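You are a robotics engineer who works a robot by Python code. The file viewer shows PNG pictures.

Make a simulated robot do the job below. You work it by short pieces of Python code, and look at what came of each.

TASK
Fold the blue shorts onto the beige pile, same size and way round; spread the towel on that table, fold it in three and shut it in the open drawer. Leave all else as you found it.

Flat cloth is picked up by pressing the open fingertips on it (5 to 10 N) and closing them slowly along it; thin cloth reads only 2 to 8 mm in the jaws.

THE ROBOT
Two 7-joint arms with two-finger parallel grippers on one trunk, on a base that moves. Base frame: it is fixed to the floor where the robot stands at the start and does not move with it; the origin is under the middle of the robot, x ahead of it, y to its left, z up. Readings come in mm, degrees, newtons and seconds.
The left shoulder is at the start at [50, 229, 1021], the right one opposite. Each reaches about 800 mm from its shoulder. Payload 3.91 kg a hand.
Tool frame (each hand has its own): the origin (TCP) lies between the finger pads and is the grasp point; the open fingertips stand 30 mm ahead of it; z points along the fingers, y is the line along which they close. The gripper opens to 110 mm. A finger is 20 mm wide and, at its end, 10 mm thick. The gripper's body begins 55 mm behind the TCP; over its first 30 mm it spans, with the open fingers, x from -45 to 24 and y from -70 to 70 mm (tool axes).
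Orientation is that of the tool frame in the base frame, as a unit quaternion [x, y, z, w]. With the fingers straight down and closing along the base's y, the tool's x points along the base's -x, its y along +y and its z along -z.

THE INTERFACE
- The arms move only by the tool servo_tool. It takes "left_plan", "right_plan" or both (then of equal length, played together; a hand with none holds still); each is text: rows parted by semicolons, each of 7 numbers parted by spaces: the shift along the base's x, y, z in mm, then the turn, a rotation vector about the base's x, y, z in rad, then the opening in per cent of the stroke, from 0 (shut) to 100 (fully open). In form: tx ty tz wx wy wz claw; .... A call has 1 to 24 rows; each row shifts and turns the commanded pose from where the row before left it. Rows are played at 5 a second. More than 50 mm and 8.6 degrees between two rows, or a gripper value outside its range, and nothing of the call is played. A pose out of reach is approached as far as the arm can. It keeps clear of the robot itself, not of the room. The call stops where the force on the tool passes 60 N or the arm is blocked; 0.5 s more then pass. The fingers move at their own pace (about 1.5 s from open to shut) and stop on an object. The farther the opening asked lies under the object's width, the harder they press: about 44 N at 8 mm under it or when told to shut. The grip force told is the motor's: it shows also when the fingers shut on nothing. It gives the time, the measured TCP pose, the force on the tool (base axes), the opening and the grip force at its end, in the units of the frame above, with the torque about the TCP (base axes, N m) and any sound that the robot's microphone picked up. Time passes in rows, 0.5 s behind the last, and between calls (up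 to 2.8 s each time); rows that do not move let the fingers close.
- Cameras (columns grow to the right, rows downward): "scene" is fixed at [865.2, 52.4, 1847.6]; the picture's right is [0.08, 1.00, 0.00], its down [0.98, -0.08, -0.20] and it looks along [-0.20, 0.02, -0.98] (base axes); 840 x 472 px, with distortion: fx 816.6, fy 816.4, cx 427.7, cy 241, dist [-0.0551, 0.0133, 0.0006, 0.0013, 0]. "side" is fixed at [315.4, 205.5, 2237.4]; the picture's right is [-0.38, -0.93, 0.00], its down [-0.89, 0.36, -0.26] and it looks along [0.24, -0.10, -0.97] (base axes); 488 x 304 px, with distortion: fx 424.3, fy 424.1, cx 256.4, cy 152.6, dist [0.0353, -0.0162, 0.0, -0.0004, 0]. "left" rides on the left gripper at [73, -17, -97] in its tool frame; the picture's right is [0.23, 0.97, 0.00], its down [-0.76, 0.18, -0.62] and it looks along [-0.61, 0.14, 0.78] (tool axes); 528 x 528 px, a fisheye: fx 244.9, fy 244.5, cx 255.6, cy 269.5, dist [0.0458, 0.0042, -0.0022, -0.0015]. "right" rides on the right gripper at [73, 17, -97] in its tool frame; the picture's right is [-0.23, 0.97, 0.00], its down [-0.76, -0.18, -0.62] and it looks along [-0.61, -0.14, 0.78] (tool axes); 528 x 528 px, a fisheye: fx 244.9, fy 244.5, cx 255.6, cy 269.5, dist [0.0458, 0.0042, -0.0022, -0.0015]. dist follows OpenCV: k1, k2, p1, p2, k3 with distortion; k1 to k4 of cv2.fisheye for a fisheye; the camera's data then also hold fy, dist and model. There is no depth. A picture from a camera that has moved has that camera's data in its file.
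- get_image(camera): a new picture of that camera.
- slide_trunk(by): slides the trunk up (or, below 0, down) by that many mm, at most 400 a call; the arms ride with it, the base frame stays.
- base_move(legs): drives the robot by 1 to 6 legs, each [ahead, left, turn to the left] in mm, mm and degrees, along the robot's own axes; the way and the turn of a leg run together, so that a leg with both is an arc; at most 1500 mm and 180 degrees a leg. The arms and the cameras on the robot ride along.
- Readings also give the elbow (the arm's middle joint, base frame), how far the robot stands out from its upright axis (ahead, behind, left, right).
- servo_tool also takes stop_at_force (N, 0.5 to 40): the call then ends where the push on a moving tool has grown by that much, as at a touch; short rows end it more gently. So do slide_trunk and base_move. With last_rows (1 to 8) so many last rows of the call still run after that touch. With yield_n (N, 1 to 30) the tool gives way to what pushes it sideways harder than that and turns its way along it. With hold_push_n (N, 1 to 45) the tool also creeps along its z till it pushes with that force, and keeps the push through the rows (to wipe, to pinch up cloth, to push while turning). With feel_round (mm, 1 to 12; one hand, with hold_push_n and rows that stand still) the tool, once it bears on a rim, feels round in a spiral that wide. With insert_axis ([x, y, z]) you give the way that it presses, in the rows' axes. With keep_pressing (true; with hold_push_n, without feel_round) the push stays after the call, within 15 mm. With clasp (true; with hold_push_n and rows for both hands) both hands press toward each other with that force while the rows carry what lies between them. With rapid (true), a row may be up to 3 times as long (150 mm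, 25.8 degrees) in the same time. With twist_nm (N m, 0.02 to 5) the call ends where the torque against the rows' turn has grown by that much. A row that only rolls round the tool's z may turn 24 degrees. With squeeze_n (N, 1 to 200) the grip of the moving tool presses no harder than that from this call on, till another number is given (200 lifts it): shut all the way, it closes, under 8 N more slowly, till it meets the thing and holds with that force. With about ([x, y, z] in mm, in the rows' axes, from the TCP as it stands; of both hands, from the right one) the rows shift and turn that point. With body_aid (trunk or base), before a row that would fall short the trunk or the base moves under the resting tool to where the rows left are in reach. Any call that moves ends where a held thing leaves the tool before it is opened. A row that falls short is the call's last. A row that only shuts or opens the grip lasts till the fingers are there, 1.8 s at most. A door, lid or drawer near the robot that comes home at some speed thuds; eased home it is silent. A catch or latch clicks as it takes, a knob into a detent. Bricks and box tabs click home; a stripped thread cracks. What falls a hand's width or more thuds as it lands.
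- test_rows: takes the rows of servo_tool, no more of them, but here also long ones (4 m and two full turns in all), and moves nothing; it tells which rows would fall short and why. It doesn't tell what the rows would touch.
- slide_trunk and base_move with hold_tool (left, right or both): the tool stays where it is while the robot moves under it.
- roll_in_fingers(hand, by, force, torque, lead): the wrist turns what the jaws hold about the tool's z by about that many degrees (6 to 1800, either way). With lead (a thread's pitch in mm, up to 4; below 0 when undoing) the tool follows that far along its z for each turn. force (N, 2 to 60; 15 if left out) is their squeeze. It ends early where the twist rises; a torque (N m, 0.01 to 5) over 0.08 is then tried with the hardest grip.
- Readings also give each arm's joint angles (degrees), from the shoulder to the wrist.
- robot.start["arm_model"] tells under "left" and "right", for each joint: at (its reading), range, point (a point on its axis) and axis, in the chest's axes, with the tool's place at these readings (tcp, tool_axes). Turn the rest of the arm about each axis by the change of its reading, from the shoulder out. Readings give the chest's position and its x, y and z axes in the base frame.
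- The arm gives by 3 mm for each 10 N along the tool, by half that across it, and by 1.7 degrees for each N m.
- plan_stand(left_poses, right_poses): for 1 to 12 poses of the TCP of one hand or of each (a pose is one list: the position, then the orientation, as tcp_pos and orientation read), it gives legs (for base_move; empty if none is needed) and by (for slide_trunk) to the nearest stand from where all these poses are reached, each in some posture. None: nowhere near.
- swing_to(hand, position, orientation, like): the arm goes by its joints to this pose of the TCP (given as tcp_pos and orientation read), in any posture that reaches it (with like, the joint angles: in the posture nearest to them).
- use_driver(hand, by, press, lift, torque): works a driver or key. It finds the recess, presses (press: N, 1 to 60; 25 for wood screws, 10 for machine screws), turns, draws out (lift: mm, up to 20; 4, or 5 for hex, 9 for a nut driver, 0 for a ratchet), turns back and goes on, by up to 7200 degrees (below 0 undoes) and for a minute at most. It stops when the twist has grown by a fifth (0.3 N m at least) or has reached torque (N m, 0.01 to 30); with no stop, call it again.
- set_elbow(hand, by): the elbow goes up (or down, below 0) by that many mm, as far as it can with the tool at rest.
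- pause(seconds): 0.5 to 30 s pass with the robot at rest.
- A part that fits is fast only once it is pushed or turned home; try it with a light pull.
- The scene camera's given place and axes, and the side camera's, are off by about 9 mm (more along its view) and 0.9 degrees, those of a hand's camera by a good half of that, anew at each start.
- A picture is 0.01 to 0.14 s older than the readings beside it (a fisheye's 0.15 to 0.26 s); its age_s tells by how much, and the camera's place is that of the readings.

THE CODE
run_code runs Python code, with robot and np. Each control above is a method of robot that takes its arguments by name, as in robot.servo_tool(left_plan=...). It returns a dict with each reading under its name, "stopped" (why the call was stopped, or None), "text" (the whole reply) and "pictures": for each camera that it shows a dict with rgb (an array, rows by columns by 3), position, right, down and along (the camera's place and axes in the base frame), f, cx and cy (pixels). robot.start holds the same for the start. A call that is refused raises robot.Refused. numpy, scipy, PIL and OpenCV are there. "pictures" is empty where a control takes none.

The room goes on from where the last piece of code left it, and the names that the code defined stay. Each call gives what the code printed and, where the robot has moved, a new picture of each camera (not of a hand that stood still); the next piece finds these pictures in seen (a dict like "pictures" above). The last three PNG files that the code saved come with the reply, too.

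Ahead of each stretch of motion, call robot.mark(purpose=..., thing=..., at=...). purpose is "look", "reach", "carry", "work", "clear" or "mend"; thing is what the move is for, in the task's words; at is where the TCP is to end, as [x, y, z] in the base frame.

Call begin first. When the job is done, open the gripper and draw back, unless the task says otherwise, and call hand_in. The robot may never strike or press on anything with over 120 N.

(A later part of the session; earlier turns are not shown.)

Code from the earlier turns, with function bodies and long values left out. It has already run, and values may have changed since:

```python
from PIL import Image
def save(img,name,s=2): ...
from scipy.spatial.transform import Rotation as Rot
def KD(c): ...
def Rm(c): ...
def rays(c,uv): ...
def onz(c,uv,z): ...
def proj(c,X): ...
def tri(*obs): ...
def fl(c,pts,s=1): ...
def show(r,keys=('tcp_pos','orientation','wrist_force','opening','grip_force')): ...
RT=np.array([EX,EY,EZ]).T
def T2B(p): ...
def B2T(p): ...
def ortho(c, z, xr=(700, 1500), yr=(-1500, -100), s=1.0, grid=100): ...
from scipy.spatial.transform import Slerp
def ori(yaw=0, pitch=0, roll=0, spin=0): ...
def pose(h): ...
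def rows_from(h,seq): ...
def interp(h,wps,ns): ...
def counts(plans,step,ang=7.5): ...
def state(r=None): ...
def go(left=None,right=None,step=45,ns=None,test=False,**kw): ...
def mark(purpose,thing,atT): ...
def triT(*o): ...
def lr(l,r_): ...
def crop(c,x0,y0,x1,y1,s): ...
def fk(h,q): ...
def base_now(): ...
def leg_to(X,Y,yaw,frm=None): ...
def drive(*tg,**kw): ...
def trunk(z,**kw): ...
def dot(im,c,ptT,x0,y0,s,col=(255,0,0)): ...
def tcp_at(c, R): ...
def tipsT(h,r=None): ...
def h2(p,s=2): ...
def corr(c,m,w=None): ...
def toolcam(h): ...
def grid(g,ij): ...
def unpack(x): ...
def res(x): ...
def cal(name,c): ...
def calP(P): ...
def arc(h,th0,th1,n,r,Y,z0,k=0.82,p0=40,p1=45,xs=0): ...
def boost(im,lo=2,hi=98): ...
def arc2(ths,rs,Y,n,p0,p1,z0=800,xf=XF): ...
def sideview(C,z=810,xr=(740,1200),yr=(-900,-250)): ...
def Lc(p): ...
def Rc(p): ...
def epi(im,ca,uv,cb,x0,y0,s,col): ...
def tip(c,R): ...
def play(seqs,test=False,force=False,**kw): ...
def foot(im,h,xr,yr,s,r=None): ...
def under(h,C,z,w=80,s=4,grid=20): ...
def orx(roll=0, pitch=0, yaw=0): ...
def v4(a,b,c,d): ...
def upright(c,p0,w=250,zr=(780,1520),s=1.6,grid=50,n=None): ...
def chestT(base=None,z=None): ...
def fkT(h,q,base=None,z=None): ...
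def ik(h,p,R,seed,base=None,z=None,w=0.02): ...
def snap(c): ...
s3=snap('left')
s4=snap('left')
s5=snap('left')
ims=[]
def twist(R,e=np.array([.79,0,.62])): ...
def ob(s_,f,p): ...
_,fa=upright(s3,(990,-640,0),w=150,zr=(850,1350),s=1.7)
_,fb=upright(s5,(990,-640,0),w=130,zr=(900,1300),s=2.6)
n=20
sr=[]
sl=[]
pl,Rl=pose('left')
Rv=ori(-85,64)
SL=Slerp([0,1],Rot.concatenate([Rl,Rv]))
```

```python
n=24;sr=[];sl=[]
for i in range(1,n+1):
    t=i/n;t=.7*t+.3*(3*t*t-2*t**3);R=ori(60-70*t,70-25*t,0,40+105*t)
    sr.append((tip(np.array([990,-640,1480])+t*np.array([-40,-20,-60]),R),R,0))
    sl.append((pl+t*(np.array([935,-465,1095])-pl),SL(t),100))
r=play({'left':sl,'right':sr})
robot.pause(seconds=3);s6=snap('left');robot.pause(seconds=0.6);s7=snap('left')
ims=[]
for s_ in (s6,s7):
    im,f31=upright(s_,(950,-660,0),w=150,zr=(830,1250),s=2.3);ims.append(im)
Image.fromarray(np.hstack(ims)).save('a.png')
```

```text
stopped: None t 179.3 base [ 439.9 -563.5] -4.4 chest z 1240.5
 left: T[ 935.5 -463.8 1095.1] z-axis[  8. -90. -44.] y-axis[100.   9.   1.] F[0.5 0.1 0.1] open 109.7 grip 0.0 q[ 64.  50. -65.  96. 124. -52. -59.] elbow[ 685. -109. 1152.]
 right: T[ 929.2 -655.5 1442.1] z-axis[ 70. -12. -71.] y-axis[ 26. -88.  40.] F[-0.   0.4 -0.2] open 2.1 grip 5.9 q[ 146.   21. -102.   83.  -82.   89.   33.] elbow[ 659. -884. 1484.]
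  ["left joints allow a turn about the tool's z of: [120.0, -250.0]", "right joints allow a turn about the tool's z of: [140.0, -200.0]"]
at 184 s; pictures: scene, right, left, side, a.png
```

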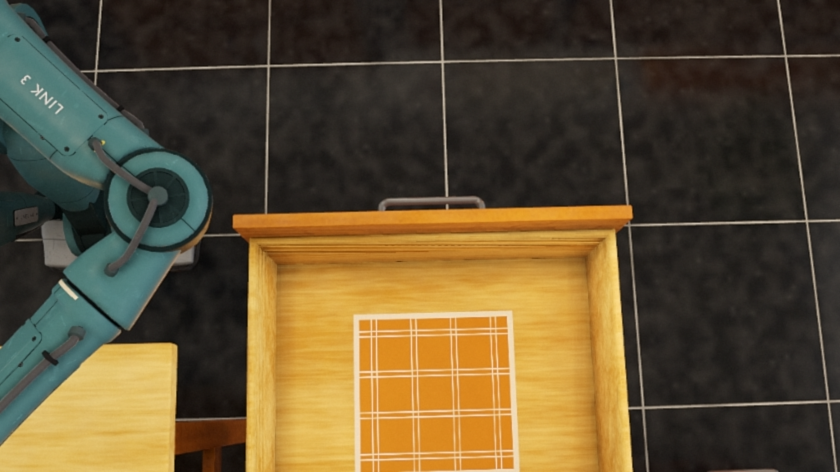

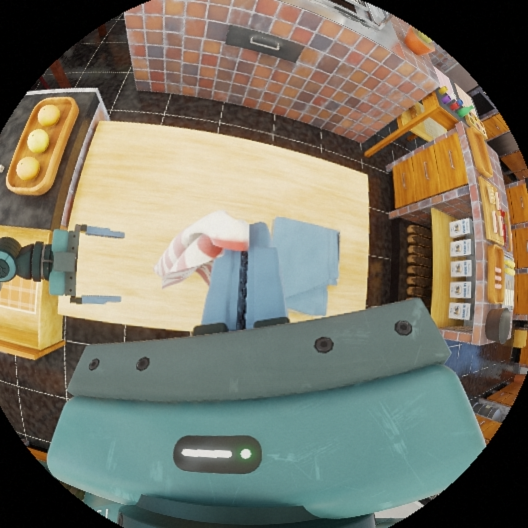

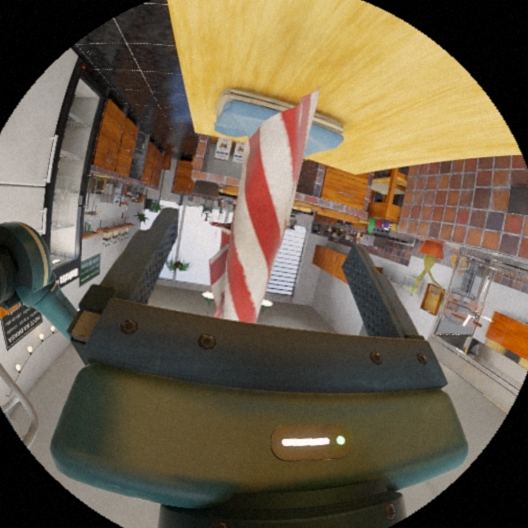

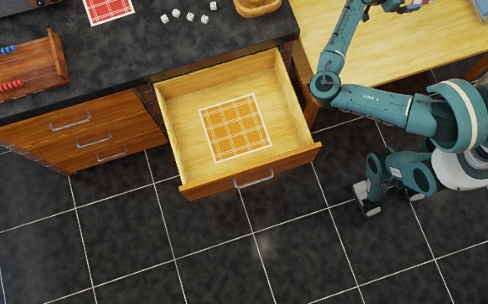

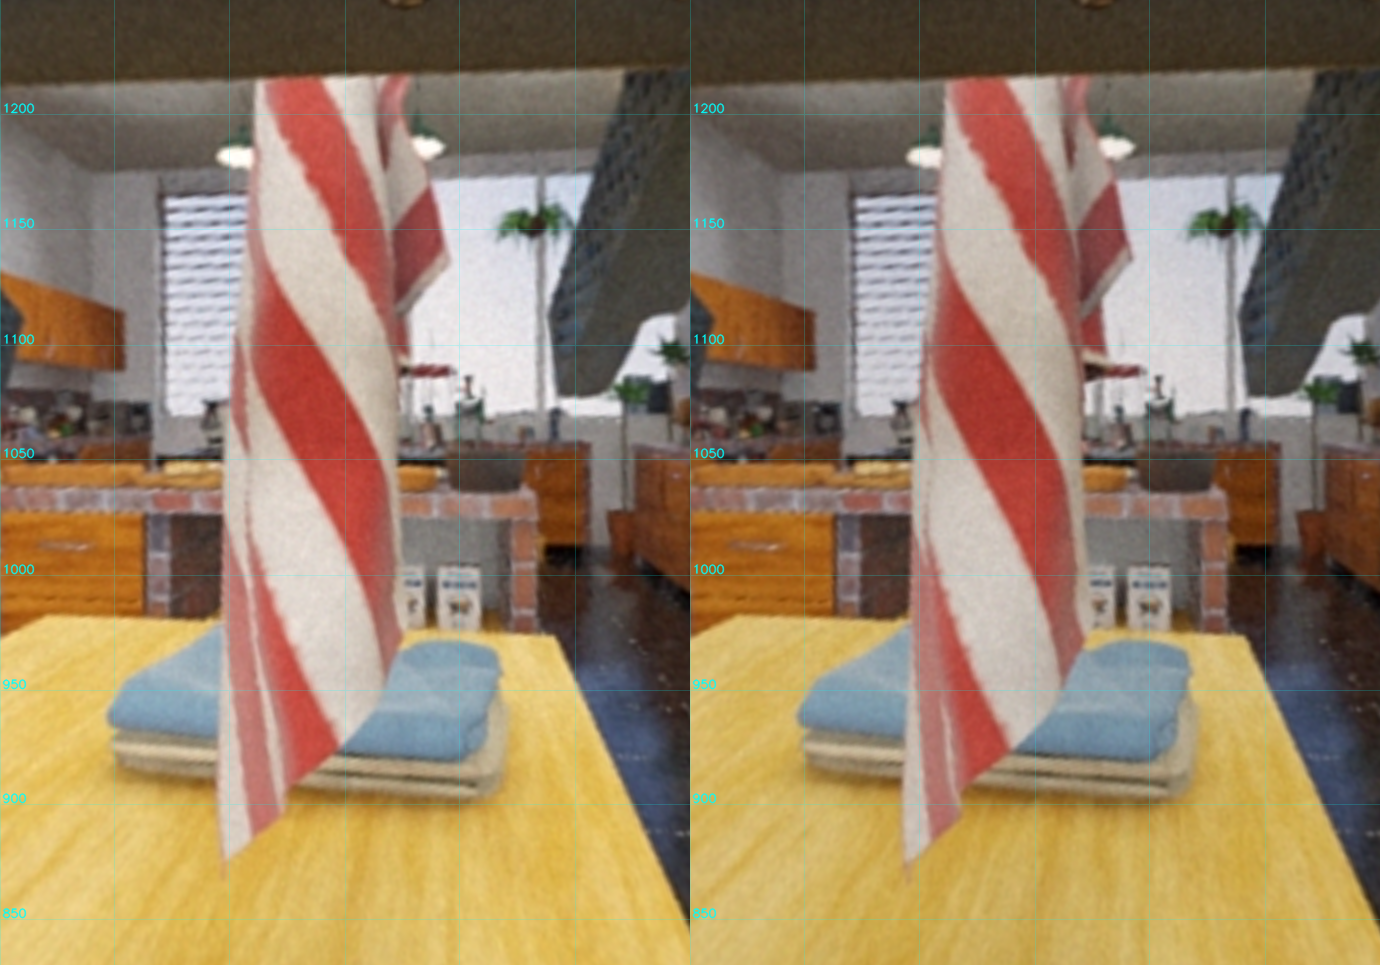

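```python
mark('reach','towel',(1000,-630,1130))
Ru=ori(-12,45,0,180);Rv=ori(-62,68)
r=go(right=[(tip((1050,-660,1400),Ru),Ru,0)],left=[(tip((935,-510,1130),Rv),Rv,100)],step=9)
robot.pause(seconds=3.5);s6=snap('left');robot.pause(seconds=0.6);s7=snap('left');s7r=snap('right')
ims=[]
for s_ in (s6,s7):
    im,f32=upright(s_,(1050,-660,0),w=150,zr=(850,1270),s=2.3);ims.append(im)
Image.fromarray(np.hstack(ims)).save('a.png')
```

```text
stopped: None t 186.7 base [ 439.9 -563.5] -4.4 chest z 1239.4
 left: T[ 922.7 -485.9 1141.6] z-axis[ 43. -82. -38.] y-axis[88. 47. -0.] F[0.3 0.3 0.1] open 109.7 grip 0.1 q[ 75.  57. -77. 117.  90. -26.  -7.] elbow[ 669.  -83. 1196.]
 right: T[1029.6 -655.6 1420.4] z-axis[ 69. -15. -71.] y-axis[-21. -98.   0.] F[-0.2  0.2 -0.6] open 2.1 grip 5.8 q[ 136.   12. -107.   62.  -86.   83.   59.] elbow[ 705. -836. 1458.]
  ["left joints allow a turn about the tool's z of: [160.0, -180.0]", "right joints allow a turn about the tool's z of: [110.0, -230.0]"]
at 191 s; pictures: scene, right, left, side, a.png
```

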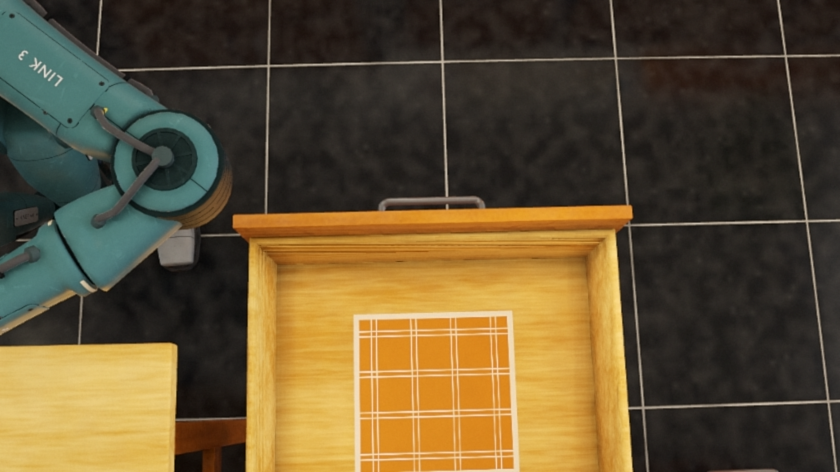

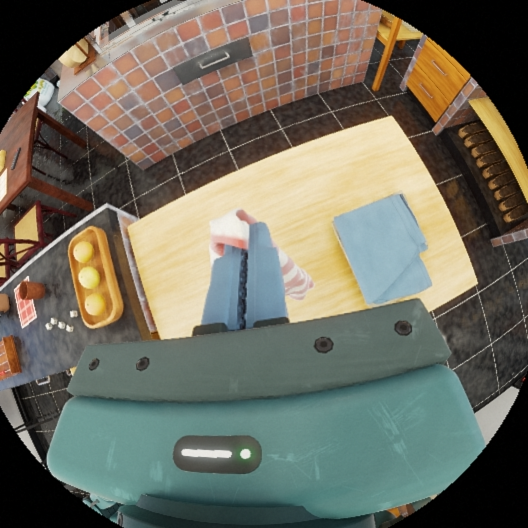

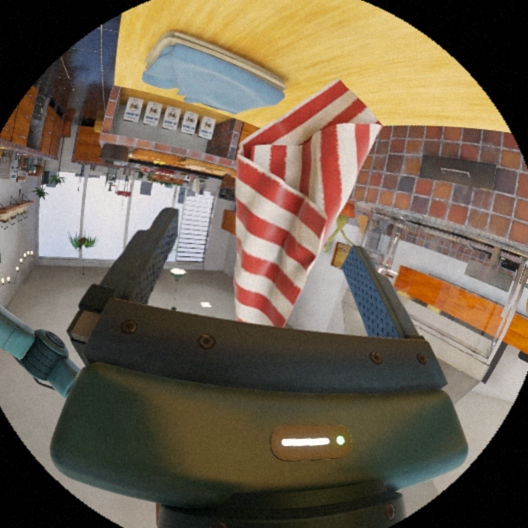

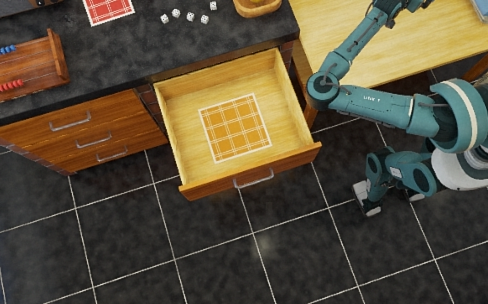

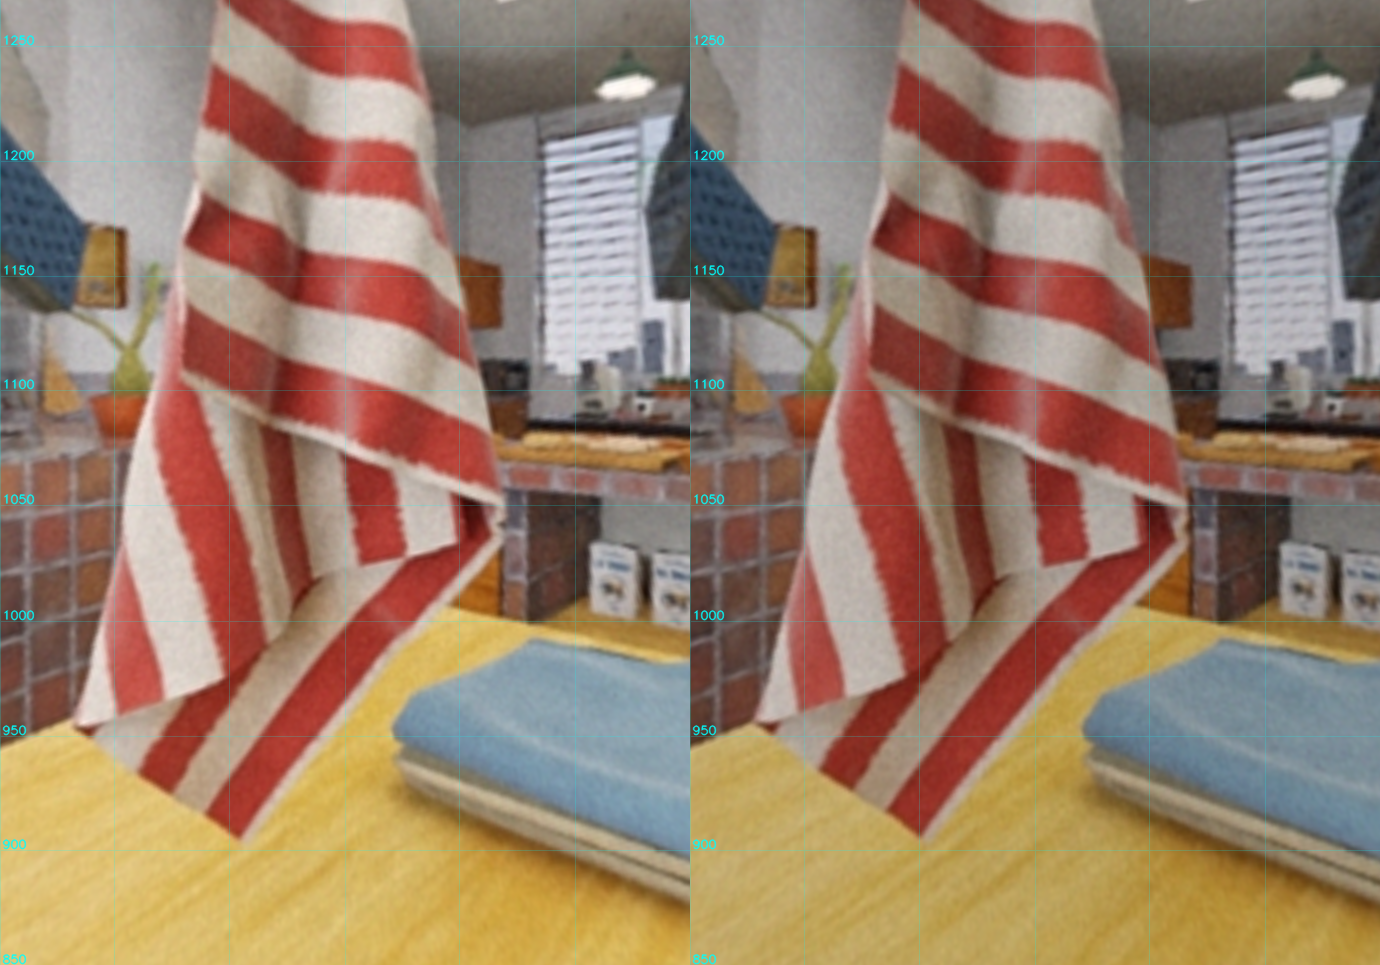

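```python
A0=tipsT('right')[[0,2,3,5]].mean(0);print(A0)
n=16;sr=[]
for i in range(1,n+1):
    t=i/n;t=.4*t+.6*(3*t*t-2*t**3);R=ori(-12+72*t,45,0,180);sr.append((tip((1050,-660,1400),R),R,0))
r=play({'right':sr})
robot.pause(seconds=3.5);s8=snap('left');robot.pause(seconds=0.6);s9=snap('left')
ims=[]
for s_ in (s8,s9):
    im,f33=upright(s_,(1050,-660,0),w=150,zr=(850,1270),s=2.3);ims.append(im)
Image.fromarray(np.hstack(ims)).save('a.png')
```

```text
[1050.3 -660.1 1399.2]
stopped: None t 194.9 base [ 439.9 -563.5] -4.4 chest z 1240.1
 left: T[ 922.6 -485.8 1141.3] z-axis[ 43. -82. -38.] y-axis[88. 47. -0.] F[0.3 0.2 0. ] open 109.7 grip 0.1 q[ 75.  57. -77. 117.  90. -26.  -7.] elbow[ 669.  -85. 1197.]
 right: T[1038.5 -679.  1421.2] z-axis[ 35.  62. -71.] y-axis[ 87. -50.  -0.] F[-0.7 -0.  -0.6] open 2.1 grip 5.4 q[120.  23. -82.  46. -59.  83. -27.] elbow[ 741. -894. 1389.]
  ["right joints allow a turn about the tool's z of: [210.0, -140.0]"]
at 199 s; pictures: scene, right, side, a.png
```

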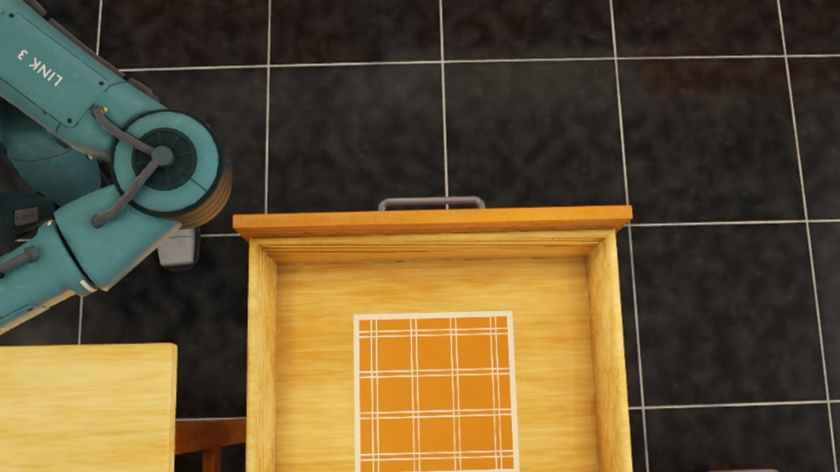

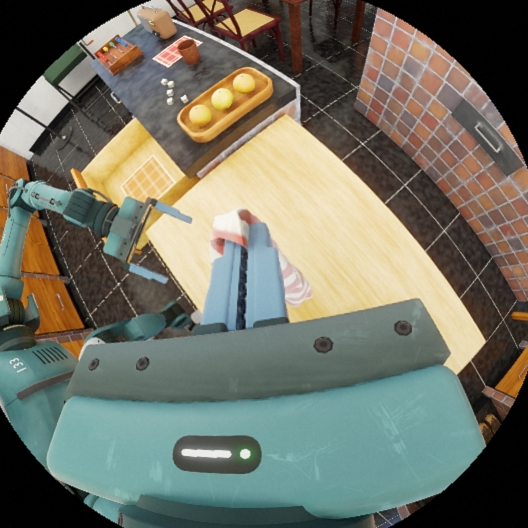

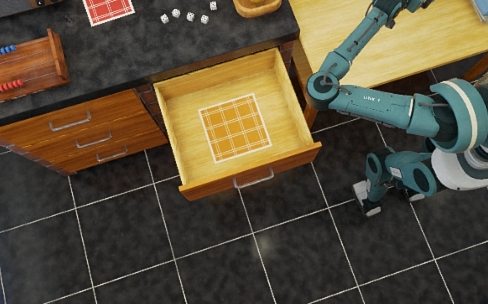

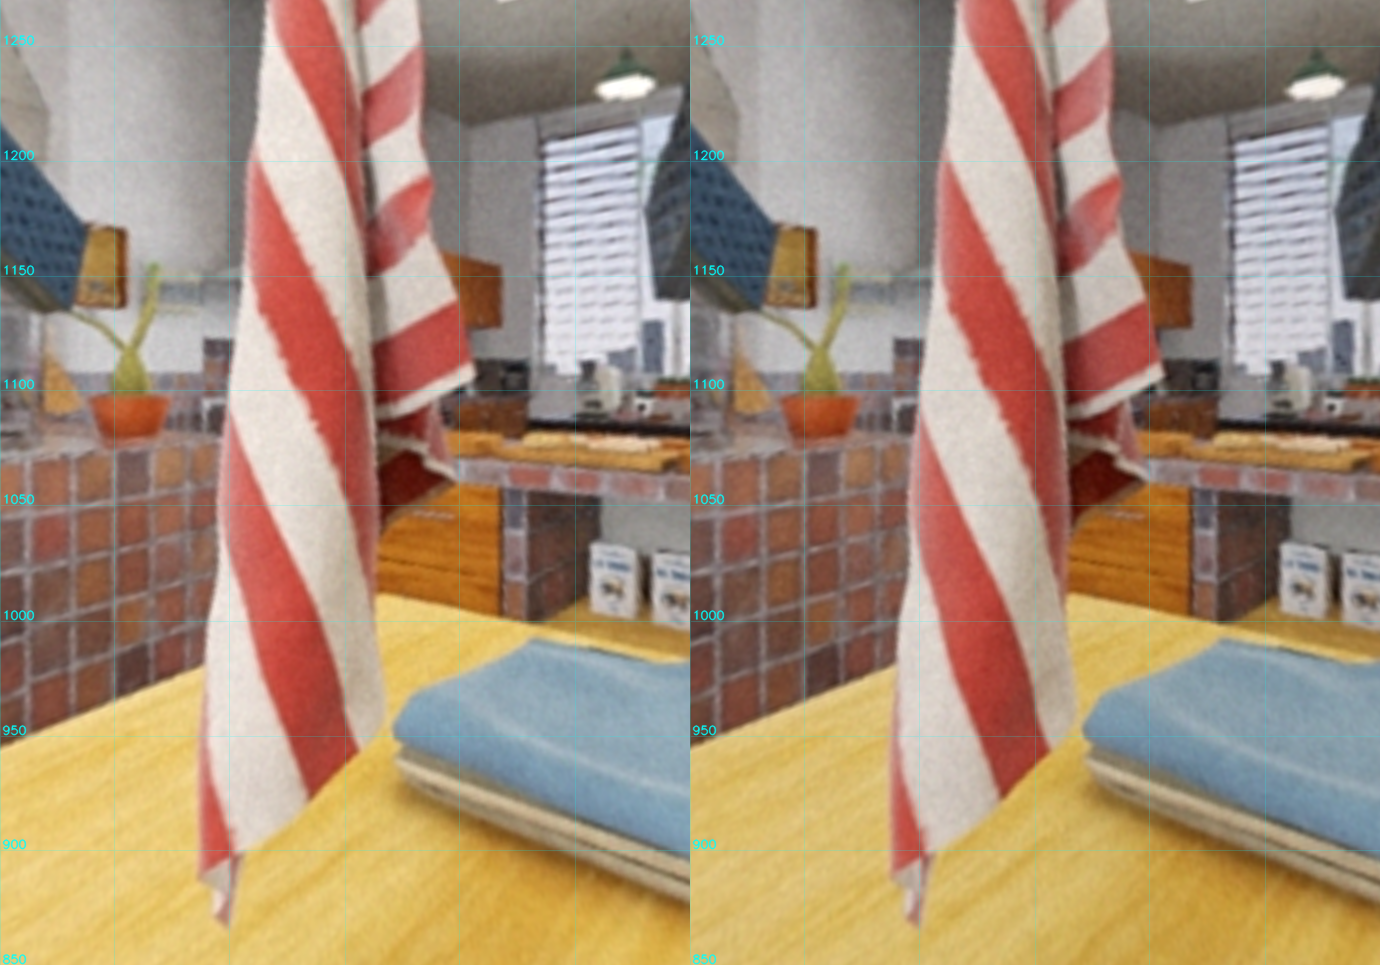

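```python
def rotcam(c,deg,ctr):
    c=dict(c);Q=Rot.from_euler('z',deg,degrees=True).as_matrix();o=T2B(ctr)
    c['position']=Q@(np.array(c['position'])-o)+o;c['right'],c['down'],c['along']=Rm(c)@Q.T;return c
for n_,a,b in [('B',(872-690,378),(1163-690,375)),('edge 1 up',(872-690,305),(1146-690,300)),('edge 2 up',(873-690,245),(1124-690,240)),('edge3',(887-690,190),(1121-690,178)),('border fold',(958-690,420),(1075-690,415)),('C',(922-690,840),(918-690,928)),('far fold',(1186-690,503),(1148-690,476))]:
    c1,u1=f32(*a);print(n_,triT((rotcam(c1,72,A0),u1),f33(*b)))
print(B2T(s9['position']))
```

```text
B (array([ 970.6, -627.2, 1106.7]), [0.5, 0.5])
edge 1 up (array([ 975.5, -624.3, 1132.5]), [0.2, 0.2])
edge 2 up (array([ 982. , -620.9, 1154.2]), [0.8, 0.8])
edge3 (array([ 985.6, -624.6, 1175.8]), [0.0, 0.0])
border fold (array([1015.2, -639.8, 1090.3]), [1.3, 1.3])
C (array([1060.7, -601.8,  891. ]), [3.6, 3.6])
far fold (array([1032.1, -728. , 1057.6]), [0.3, 0.3])
[ 845.9 -391.2 1108.2]
at 199 s; pictures: none, as the robot has not moved
```

```python
Rg=ori(-27,75);zg=B2T(Rg.apply([0,0,1]));Bt=np.array([987,-631,1118.])
mark('reach','towel',tip(Bt,Rg))
r=go(left=[(tip(Bt-65*zg,Rg),Rg,32)],step=20)
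s10=snap('left')
im,f34=upright(s10,(975,-627,0),w=70,zr=(1050,1200),s=6,grid=20)
Image.fromarray(im).save('a.png')
print(proj(s10,T2B([970.6,-627.2,1106.7])))
```

```text
stopped: None t 200.7 base [ 439.8 -563.5] -4.4 chest z 1240.4
 left: T[ 904.6 -589.6 1142.3] z-axis[ 86. -43. -25.] y-axis[45. 89.  0.] F[0.2 0.3 0. ] open 35.1 grip 0.1 q[ 56.  24. -69. 127.   1. -74.  61.] elbow[ 735. -226. 1084.]
 right: T[1038.5 -679.1 1421.4] z-axis[ 35.  61. -71.] y-axis[ 87. -50.   0.] F[-0.3  0.6 -0.7] open 2.1 grip 5.9 q[120.  23. -82.  47. -59.  83. -27.] elbow[ 742. -896. 1390.]
  ["left joints allow a turn about the tool's z of: [330.0, -120.0]"]
[[263.6 187.1]]
at 201 s; pictures: scene, left, side, a.png
```

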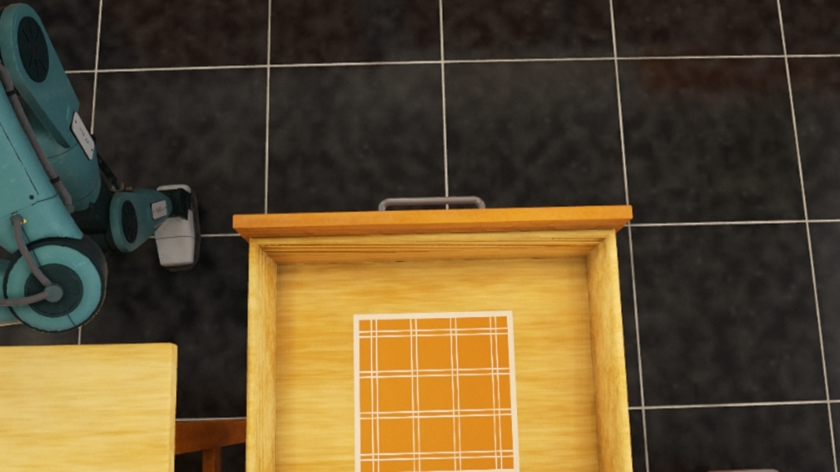

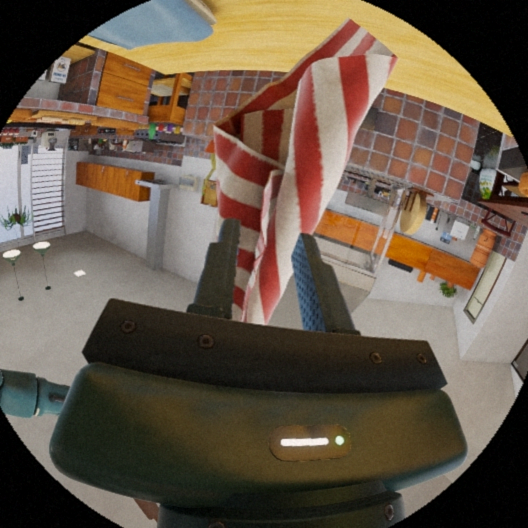

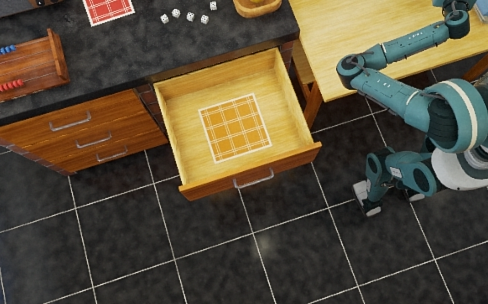

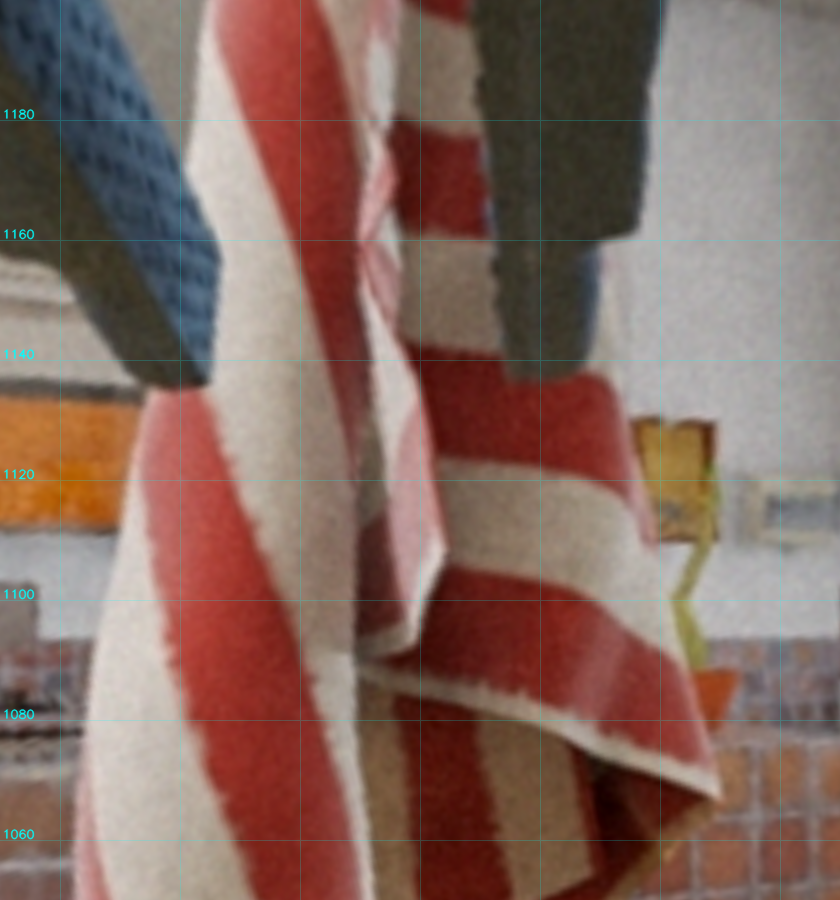

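```python
print(triT(f34(445,552),f33(1163-690,375)))
r=go(left=[(tip(Bt,Rg),Rg,25),(None,None,0),(None,None,0)],ns=[6,4,3])
```

```text
(array([ 972.2, -630.3, 1107.5]), [0.3, 0.3])
stopped: None t 204.9 base [ 439.9 -563.5] -4.4 chest z 1239.7
 left: T[ 961.6 -616.9 1125.9] z-axis[ 86. -44. -26.] y-axis[46. 89. -0.] F[ 0.3  0.4 -0.1] open 1.8 grip 41.0 q[ 58.  19. -69. 112.   3. -65.  60.] elbow[ 748. -250. 1089.]
 right: T[1038.8 -679.1 1421.9] z-axis[ 35.  62. -70.] y-axis[ 87. -50.  -0.] F[ 0.  -0.2 -0.8] open 2.1 grip 5.5 q[120.  23. -82.  46. -59.  83. -27.] elbow[ 741. -895. 1390.]
  ["left joints allow a turn about the tool's z of: [330.0, -120.0]"]
at 205 s; pictures: scene, left, side
```

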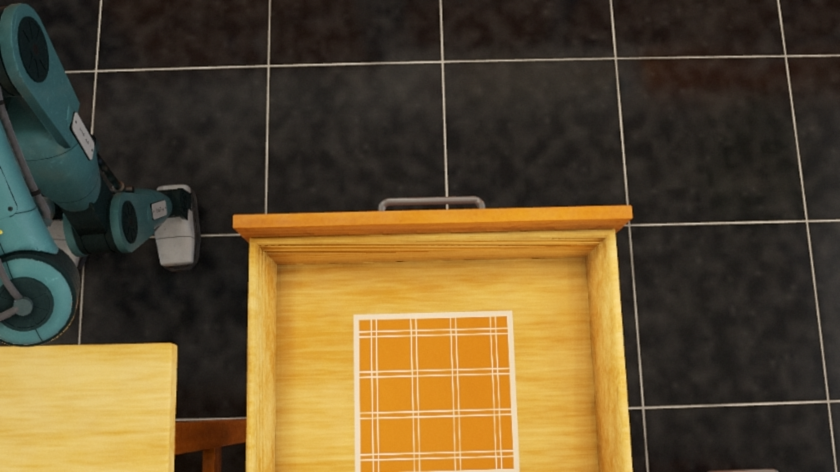

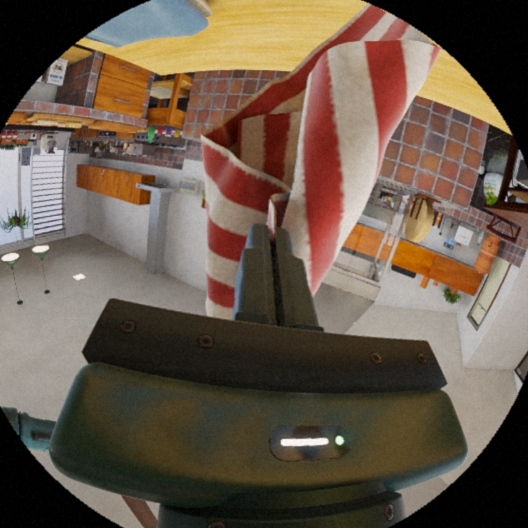

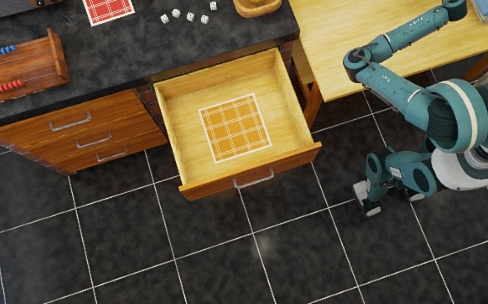

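```python
mark('work','towel',(1040,-412,1320))
Lw=[((963,-537,1152),ori(-25,68,0,28)),((1007,-443,1213),ori(-15,58,0,60)),((1060,-412,1300),ori(-5,48,0,90))]
Rw=[((1053,-667,1367),ori(45,45,0,180)),((1057,-673,1333),ori(25,45,0,180)),((1060,-680,1300),ori(5,45,0,180))]
r=go(left=[(tip(p,R),R,0) for p,R in Lw],right=[(tip(p,R),R,0) for p,R in Rw],step=18)
```

```text
stopped: None t 209.4 base [ 439.9 -563.5] -4.4 chest z 1239.3
 left: T[1037.6 -410.5 1319.6] z-axis[ 74.  -7. -67.] y-axis[66. -6. 75.] F[ 0.2  0.4 -0.1] open 1.8 grip 40.6 q[107.  35. -76.  90.  67. -82. -41.] elbow[ 742. -172. 1321.]
 right: T[1039.1 -682.1 1321.5] z-axis[ 71.   6. -71.] y-axis[   9. -100.    0.] F[-0.4  0.4  0.2] open 2.1 grip 5.5 q[ 128.   28. -106.   84.  -92.   68.   53.] elbow[ 714. -921. 1410.]
  ["left joints allow a turn about the tool's z of: [130.0, -270.0]", "right joints allow a turn about the tool's z of: [120.0, -220.0]"]
at 210 s; pictures: scene, right, left, side
```

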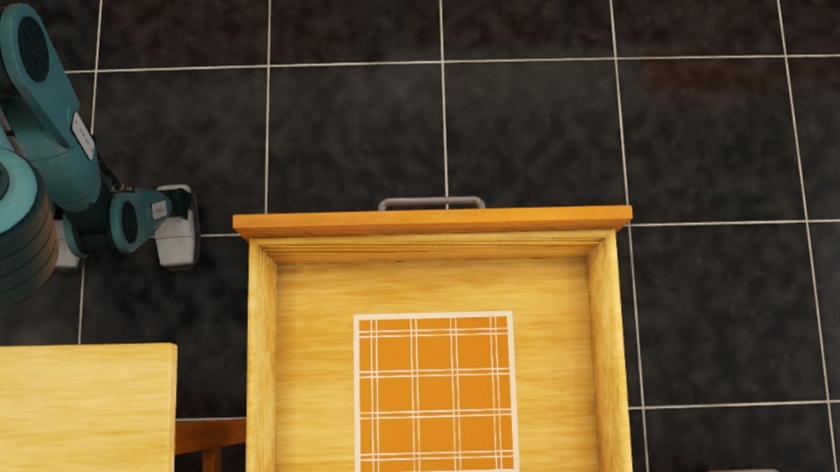

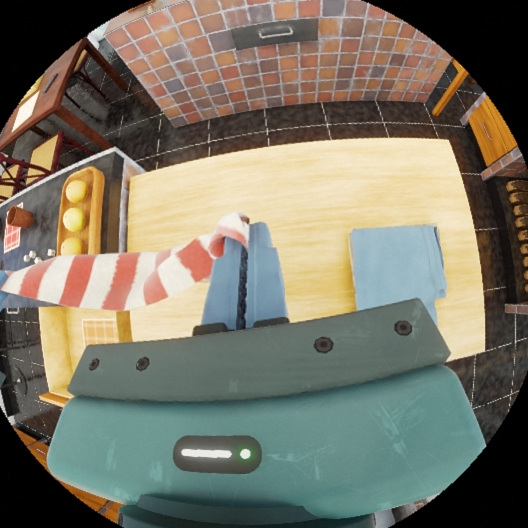

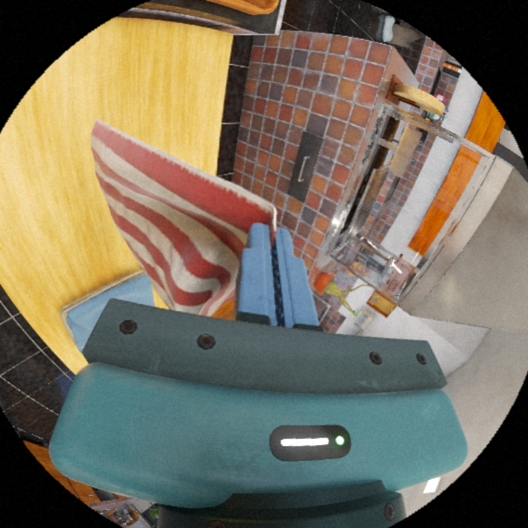

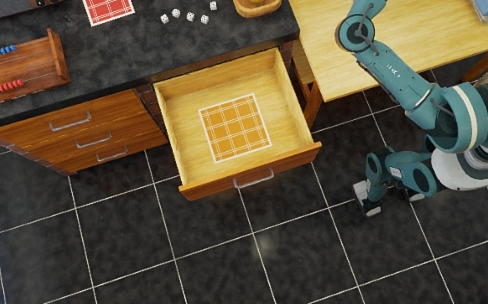

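```python
RL=ori(-5,46,0,90);RR=ori(5,45,0,180)
r=go(left=[(tip((1100,-404,1270),RL),RL,0)],right=[(tip((1100,-684,1270),RR),RR,0)],step=9)
robot.pause(seconds=1.5);sl_=snap('left');sr_=snap('right')
im,f35=upright(sl_,(1100,-545,0),w=220,zr=(790,1330),s=1.6,n=(1,0,0))
Image.fromarray(np.hstack([crop(sl_,40,60,340,340,3),crop(sr_,0,120,280,400,3)])).save('a.png');Image.fromarray(im).save('b.png')
```

```text
stopped: None t 213.6 base [ 439.9 -563.5] -4.4 chest z 1240.0
 left: T[1078.7 -402.4 1291.8] z-axis[ 72.  -6. -69.] y-axis[69. -6. 72.] F[ 0.2  0.5 -0.2] open 1.8 grip 40.9 q[104.  32. -77.  80.  66. -79. -47.] elbow[ 754. -187. 1309.]
 right: T[1079.5 -686.  1291.3] z-axis[ 70.   6. -71.] y-axis[   9. -100.    0.] F[-0.5 -0.   0.2] open 2.1 grip 5.7 q[ 124.   25. -108.   77.  -93.   62.   50.] elbow[ 733. -907. 1394.]
  ["left joints allow a turn about the tool's z of: [130.0, -270.0]", "right joints allow a turn about the tool's z of: [120.0, -220.0]"]
at 215 s; pictures: scene, right, left, side, a.png, b.png
```

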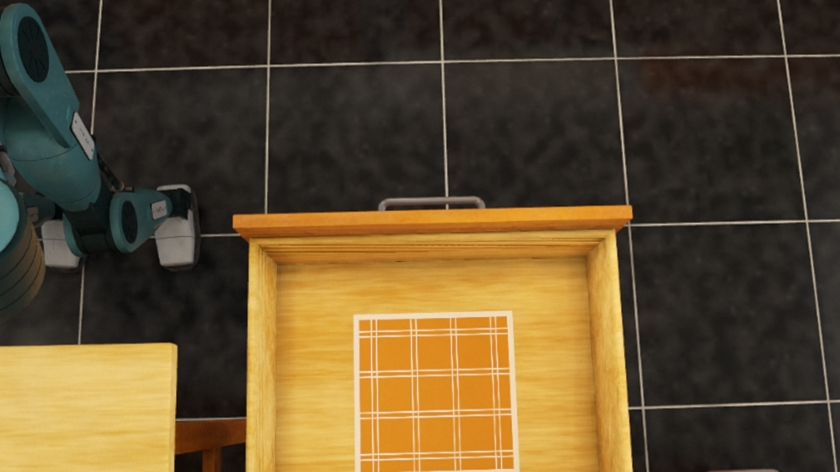

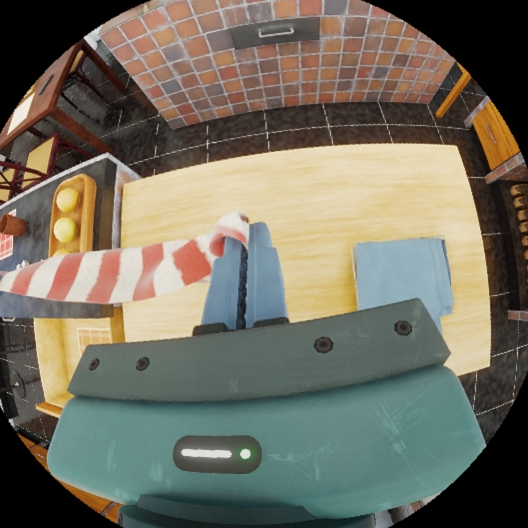

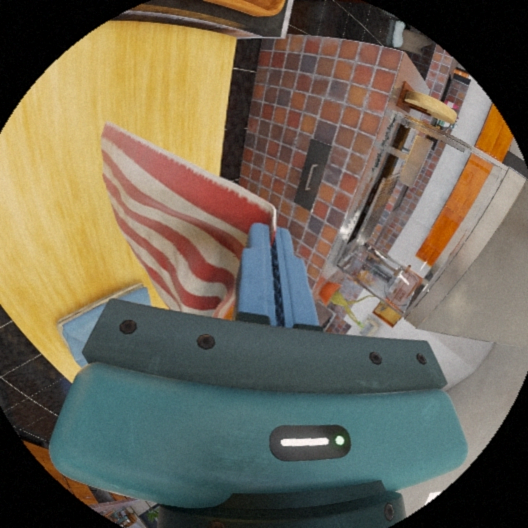

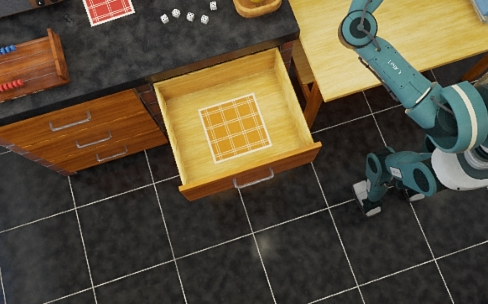

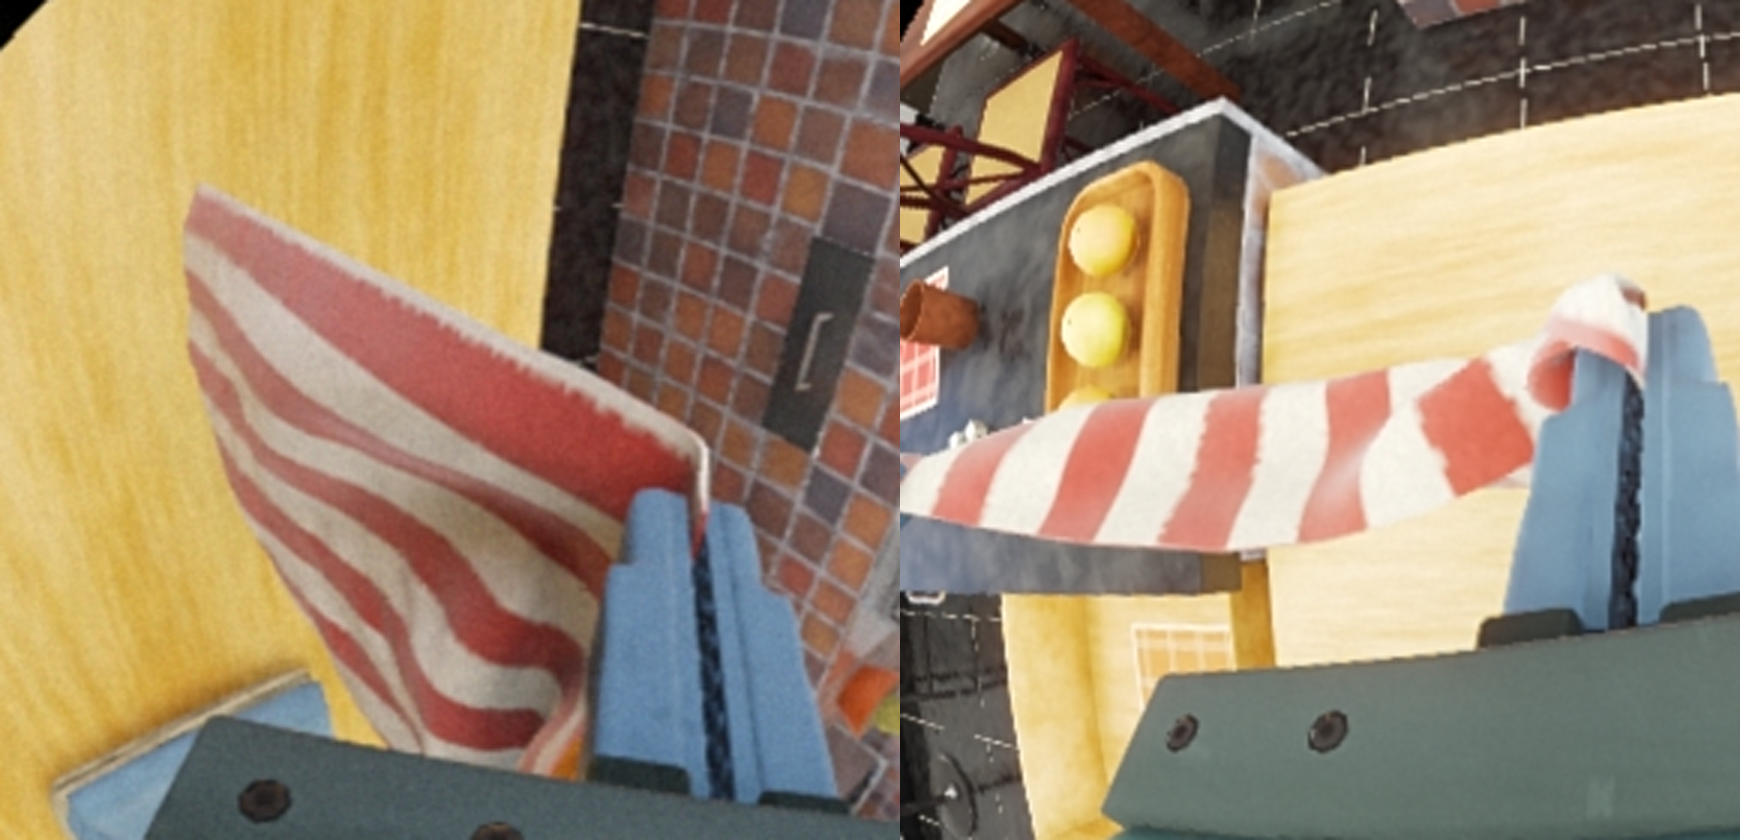

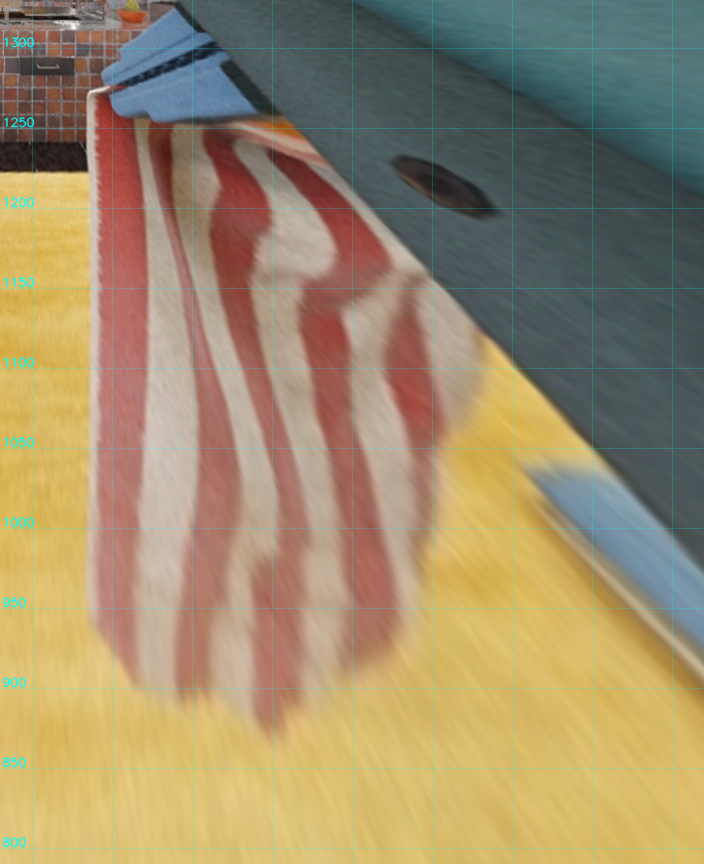

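```python
r=go(left=[(tip((1115,-394,1260),RL),RL,0)],right=[(tip((1115,-694,1260),RR),RR,0)],step=4,stop_at_force=1.6)
print(np.linalg.norm(tipsT('left')[[0,2,3,5]].mean(0)-tipsT('right')[[0,2,3,5]].mean(0)))
sl_=snap('left');sr_=snap('right')
Image.fromarray(np.hstack([crop(sl_,40,60,340,340,3),crop(sr_,0,120,280,400,3)])).save('a.png')
```

```text
stopped: None t 216.9 base [ 439.9 -563.5] -4.4 chest z 1240.0
 left: T[1093.8 -392.8 1280.5] z-axis[ 72.  -6. -69.] y-axis[69. -6. 72.] F[0.1 0.4 0. ] open 1.8 grip 40.3 q[102.  32. -77.  77.  66. -76. -49.] elbow[ 757. -187. 1302.]
 right: T[1094.1 -696.  1281.1] z-axis[ 70.   7. -71.] y-axis[   9. -100.   -1.] F[-0.4  0.2  0.2] open 2.1 grip 6.1 q[ 122.   26. -109.   75.  -93.   61.   48.] elbow[ 739. -909. 1385.]
  ["left joints allow a turn about the tool's z of: [120.0, -280.0]", "right joints allow a turn about the tool's z of: [120.0, -220.0]"]
299.3786174805627
at 217 s; pictures: scene, right, left, side, a.png
```

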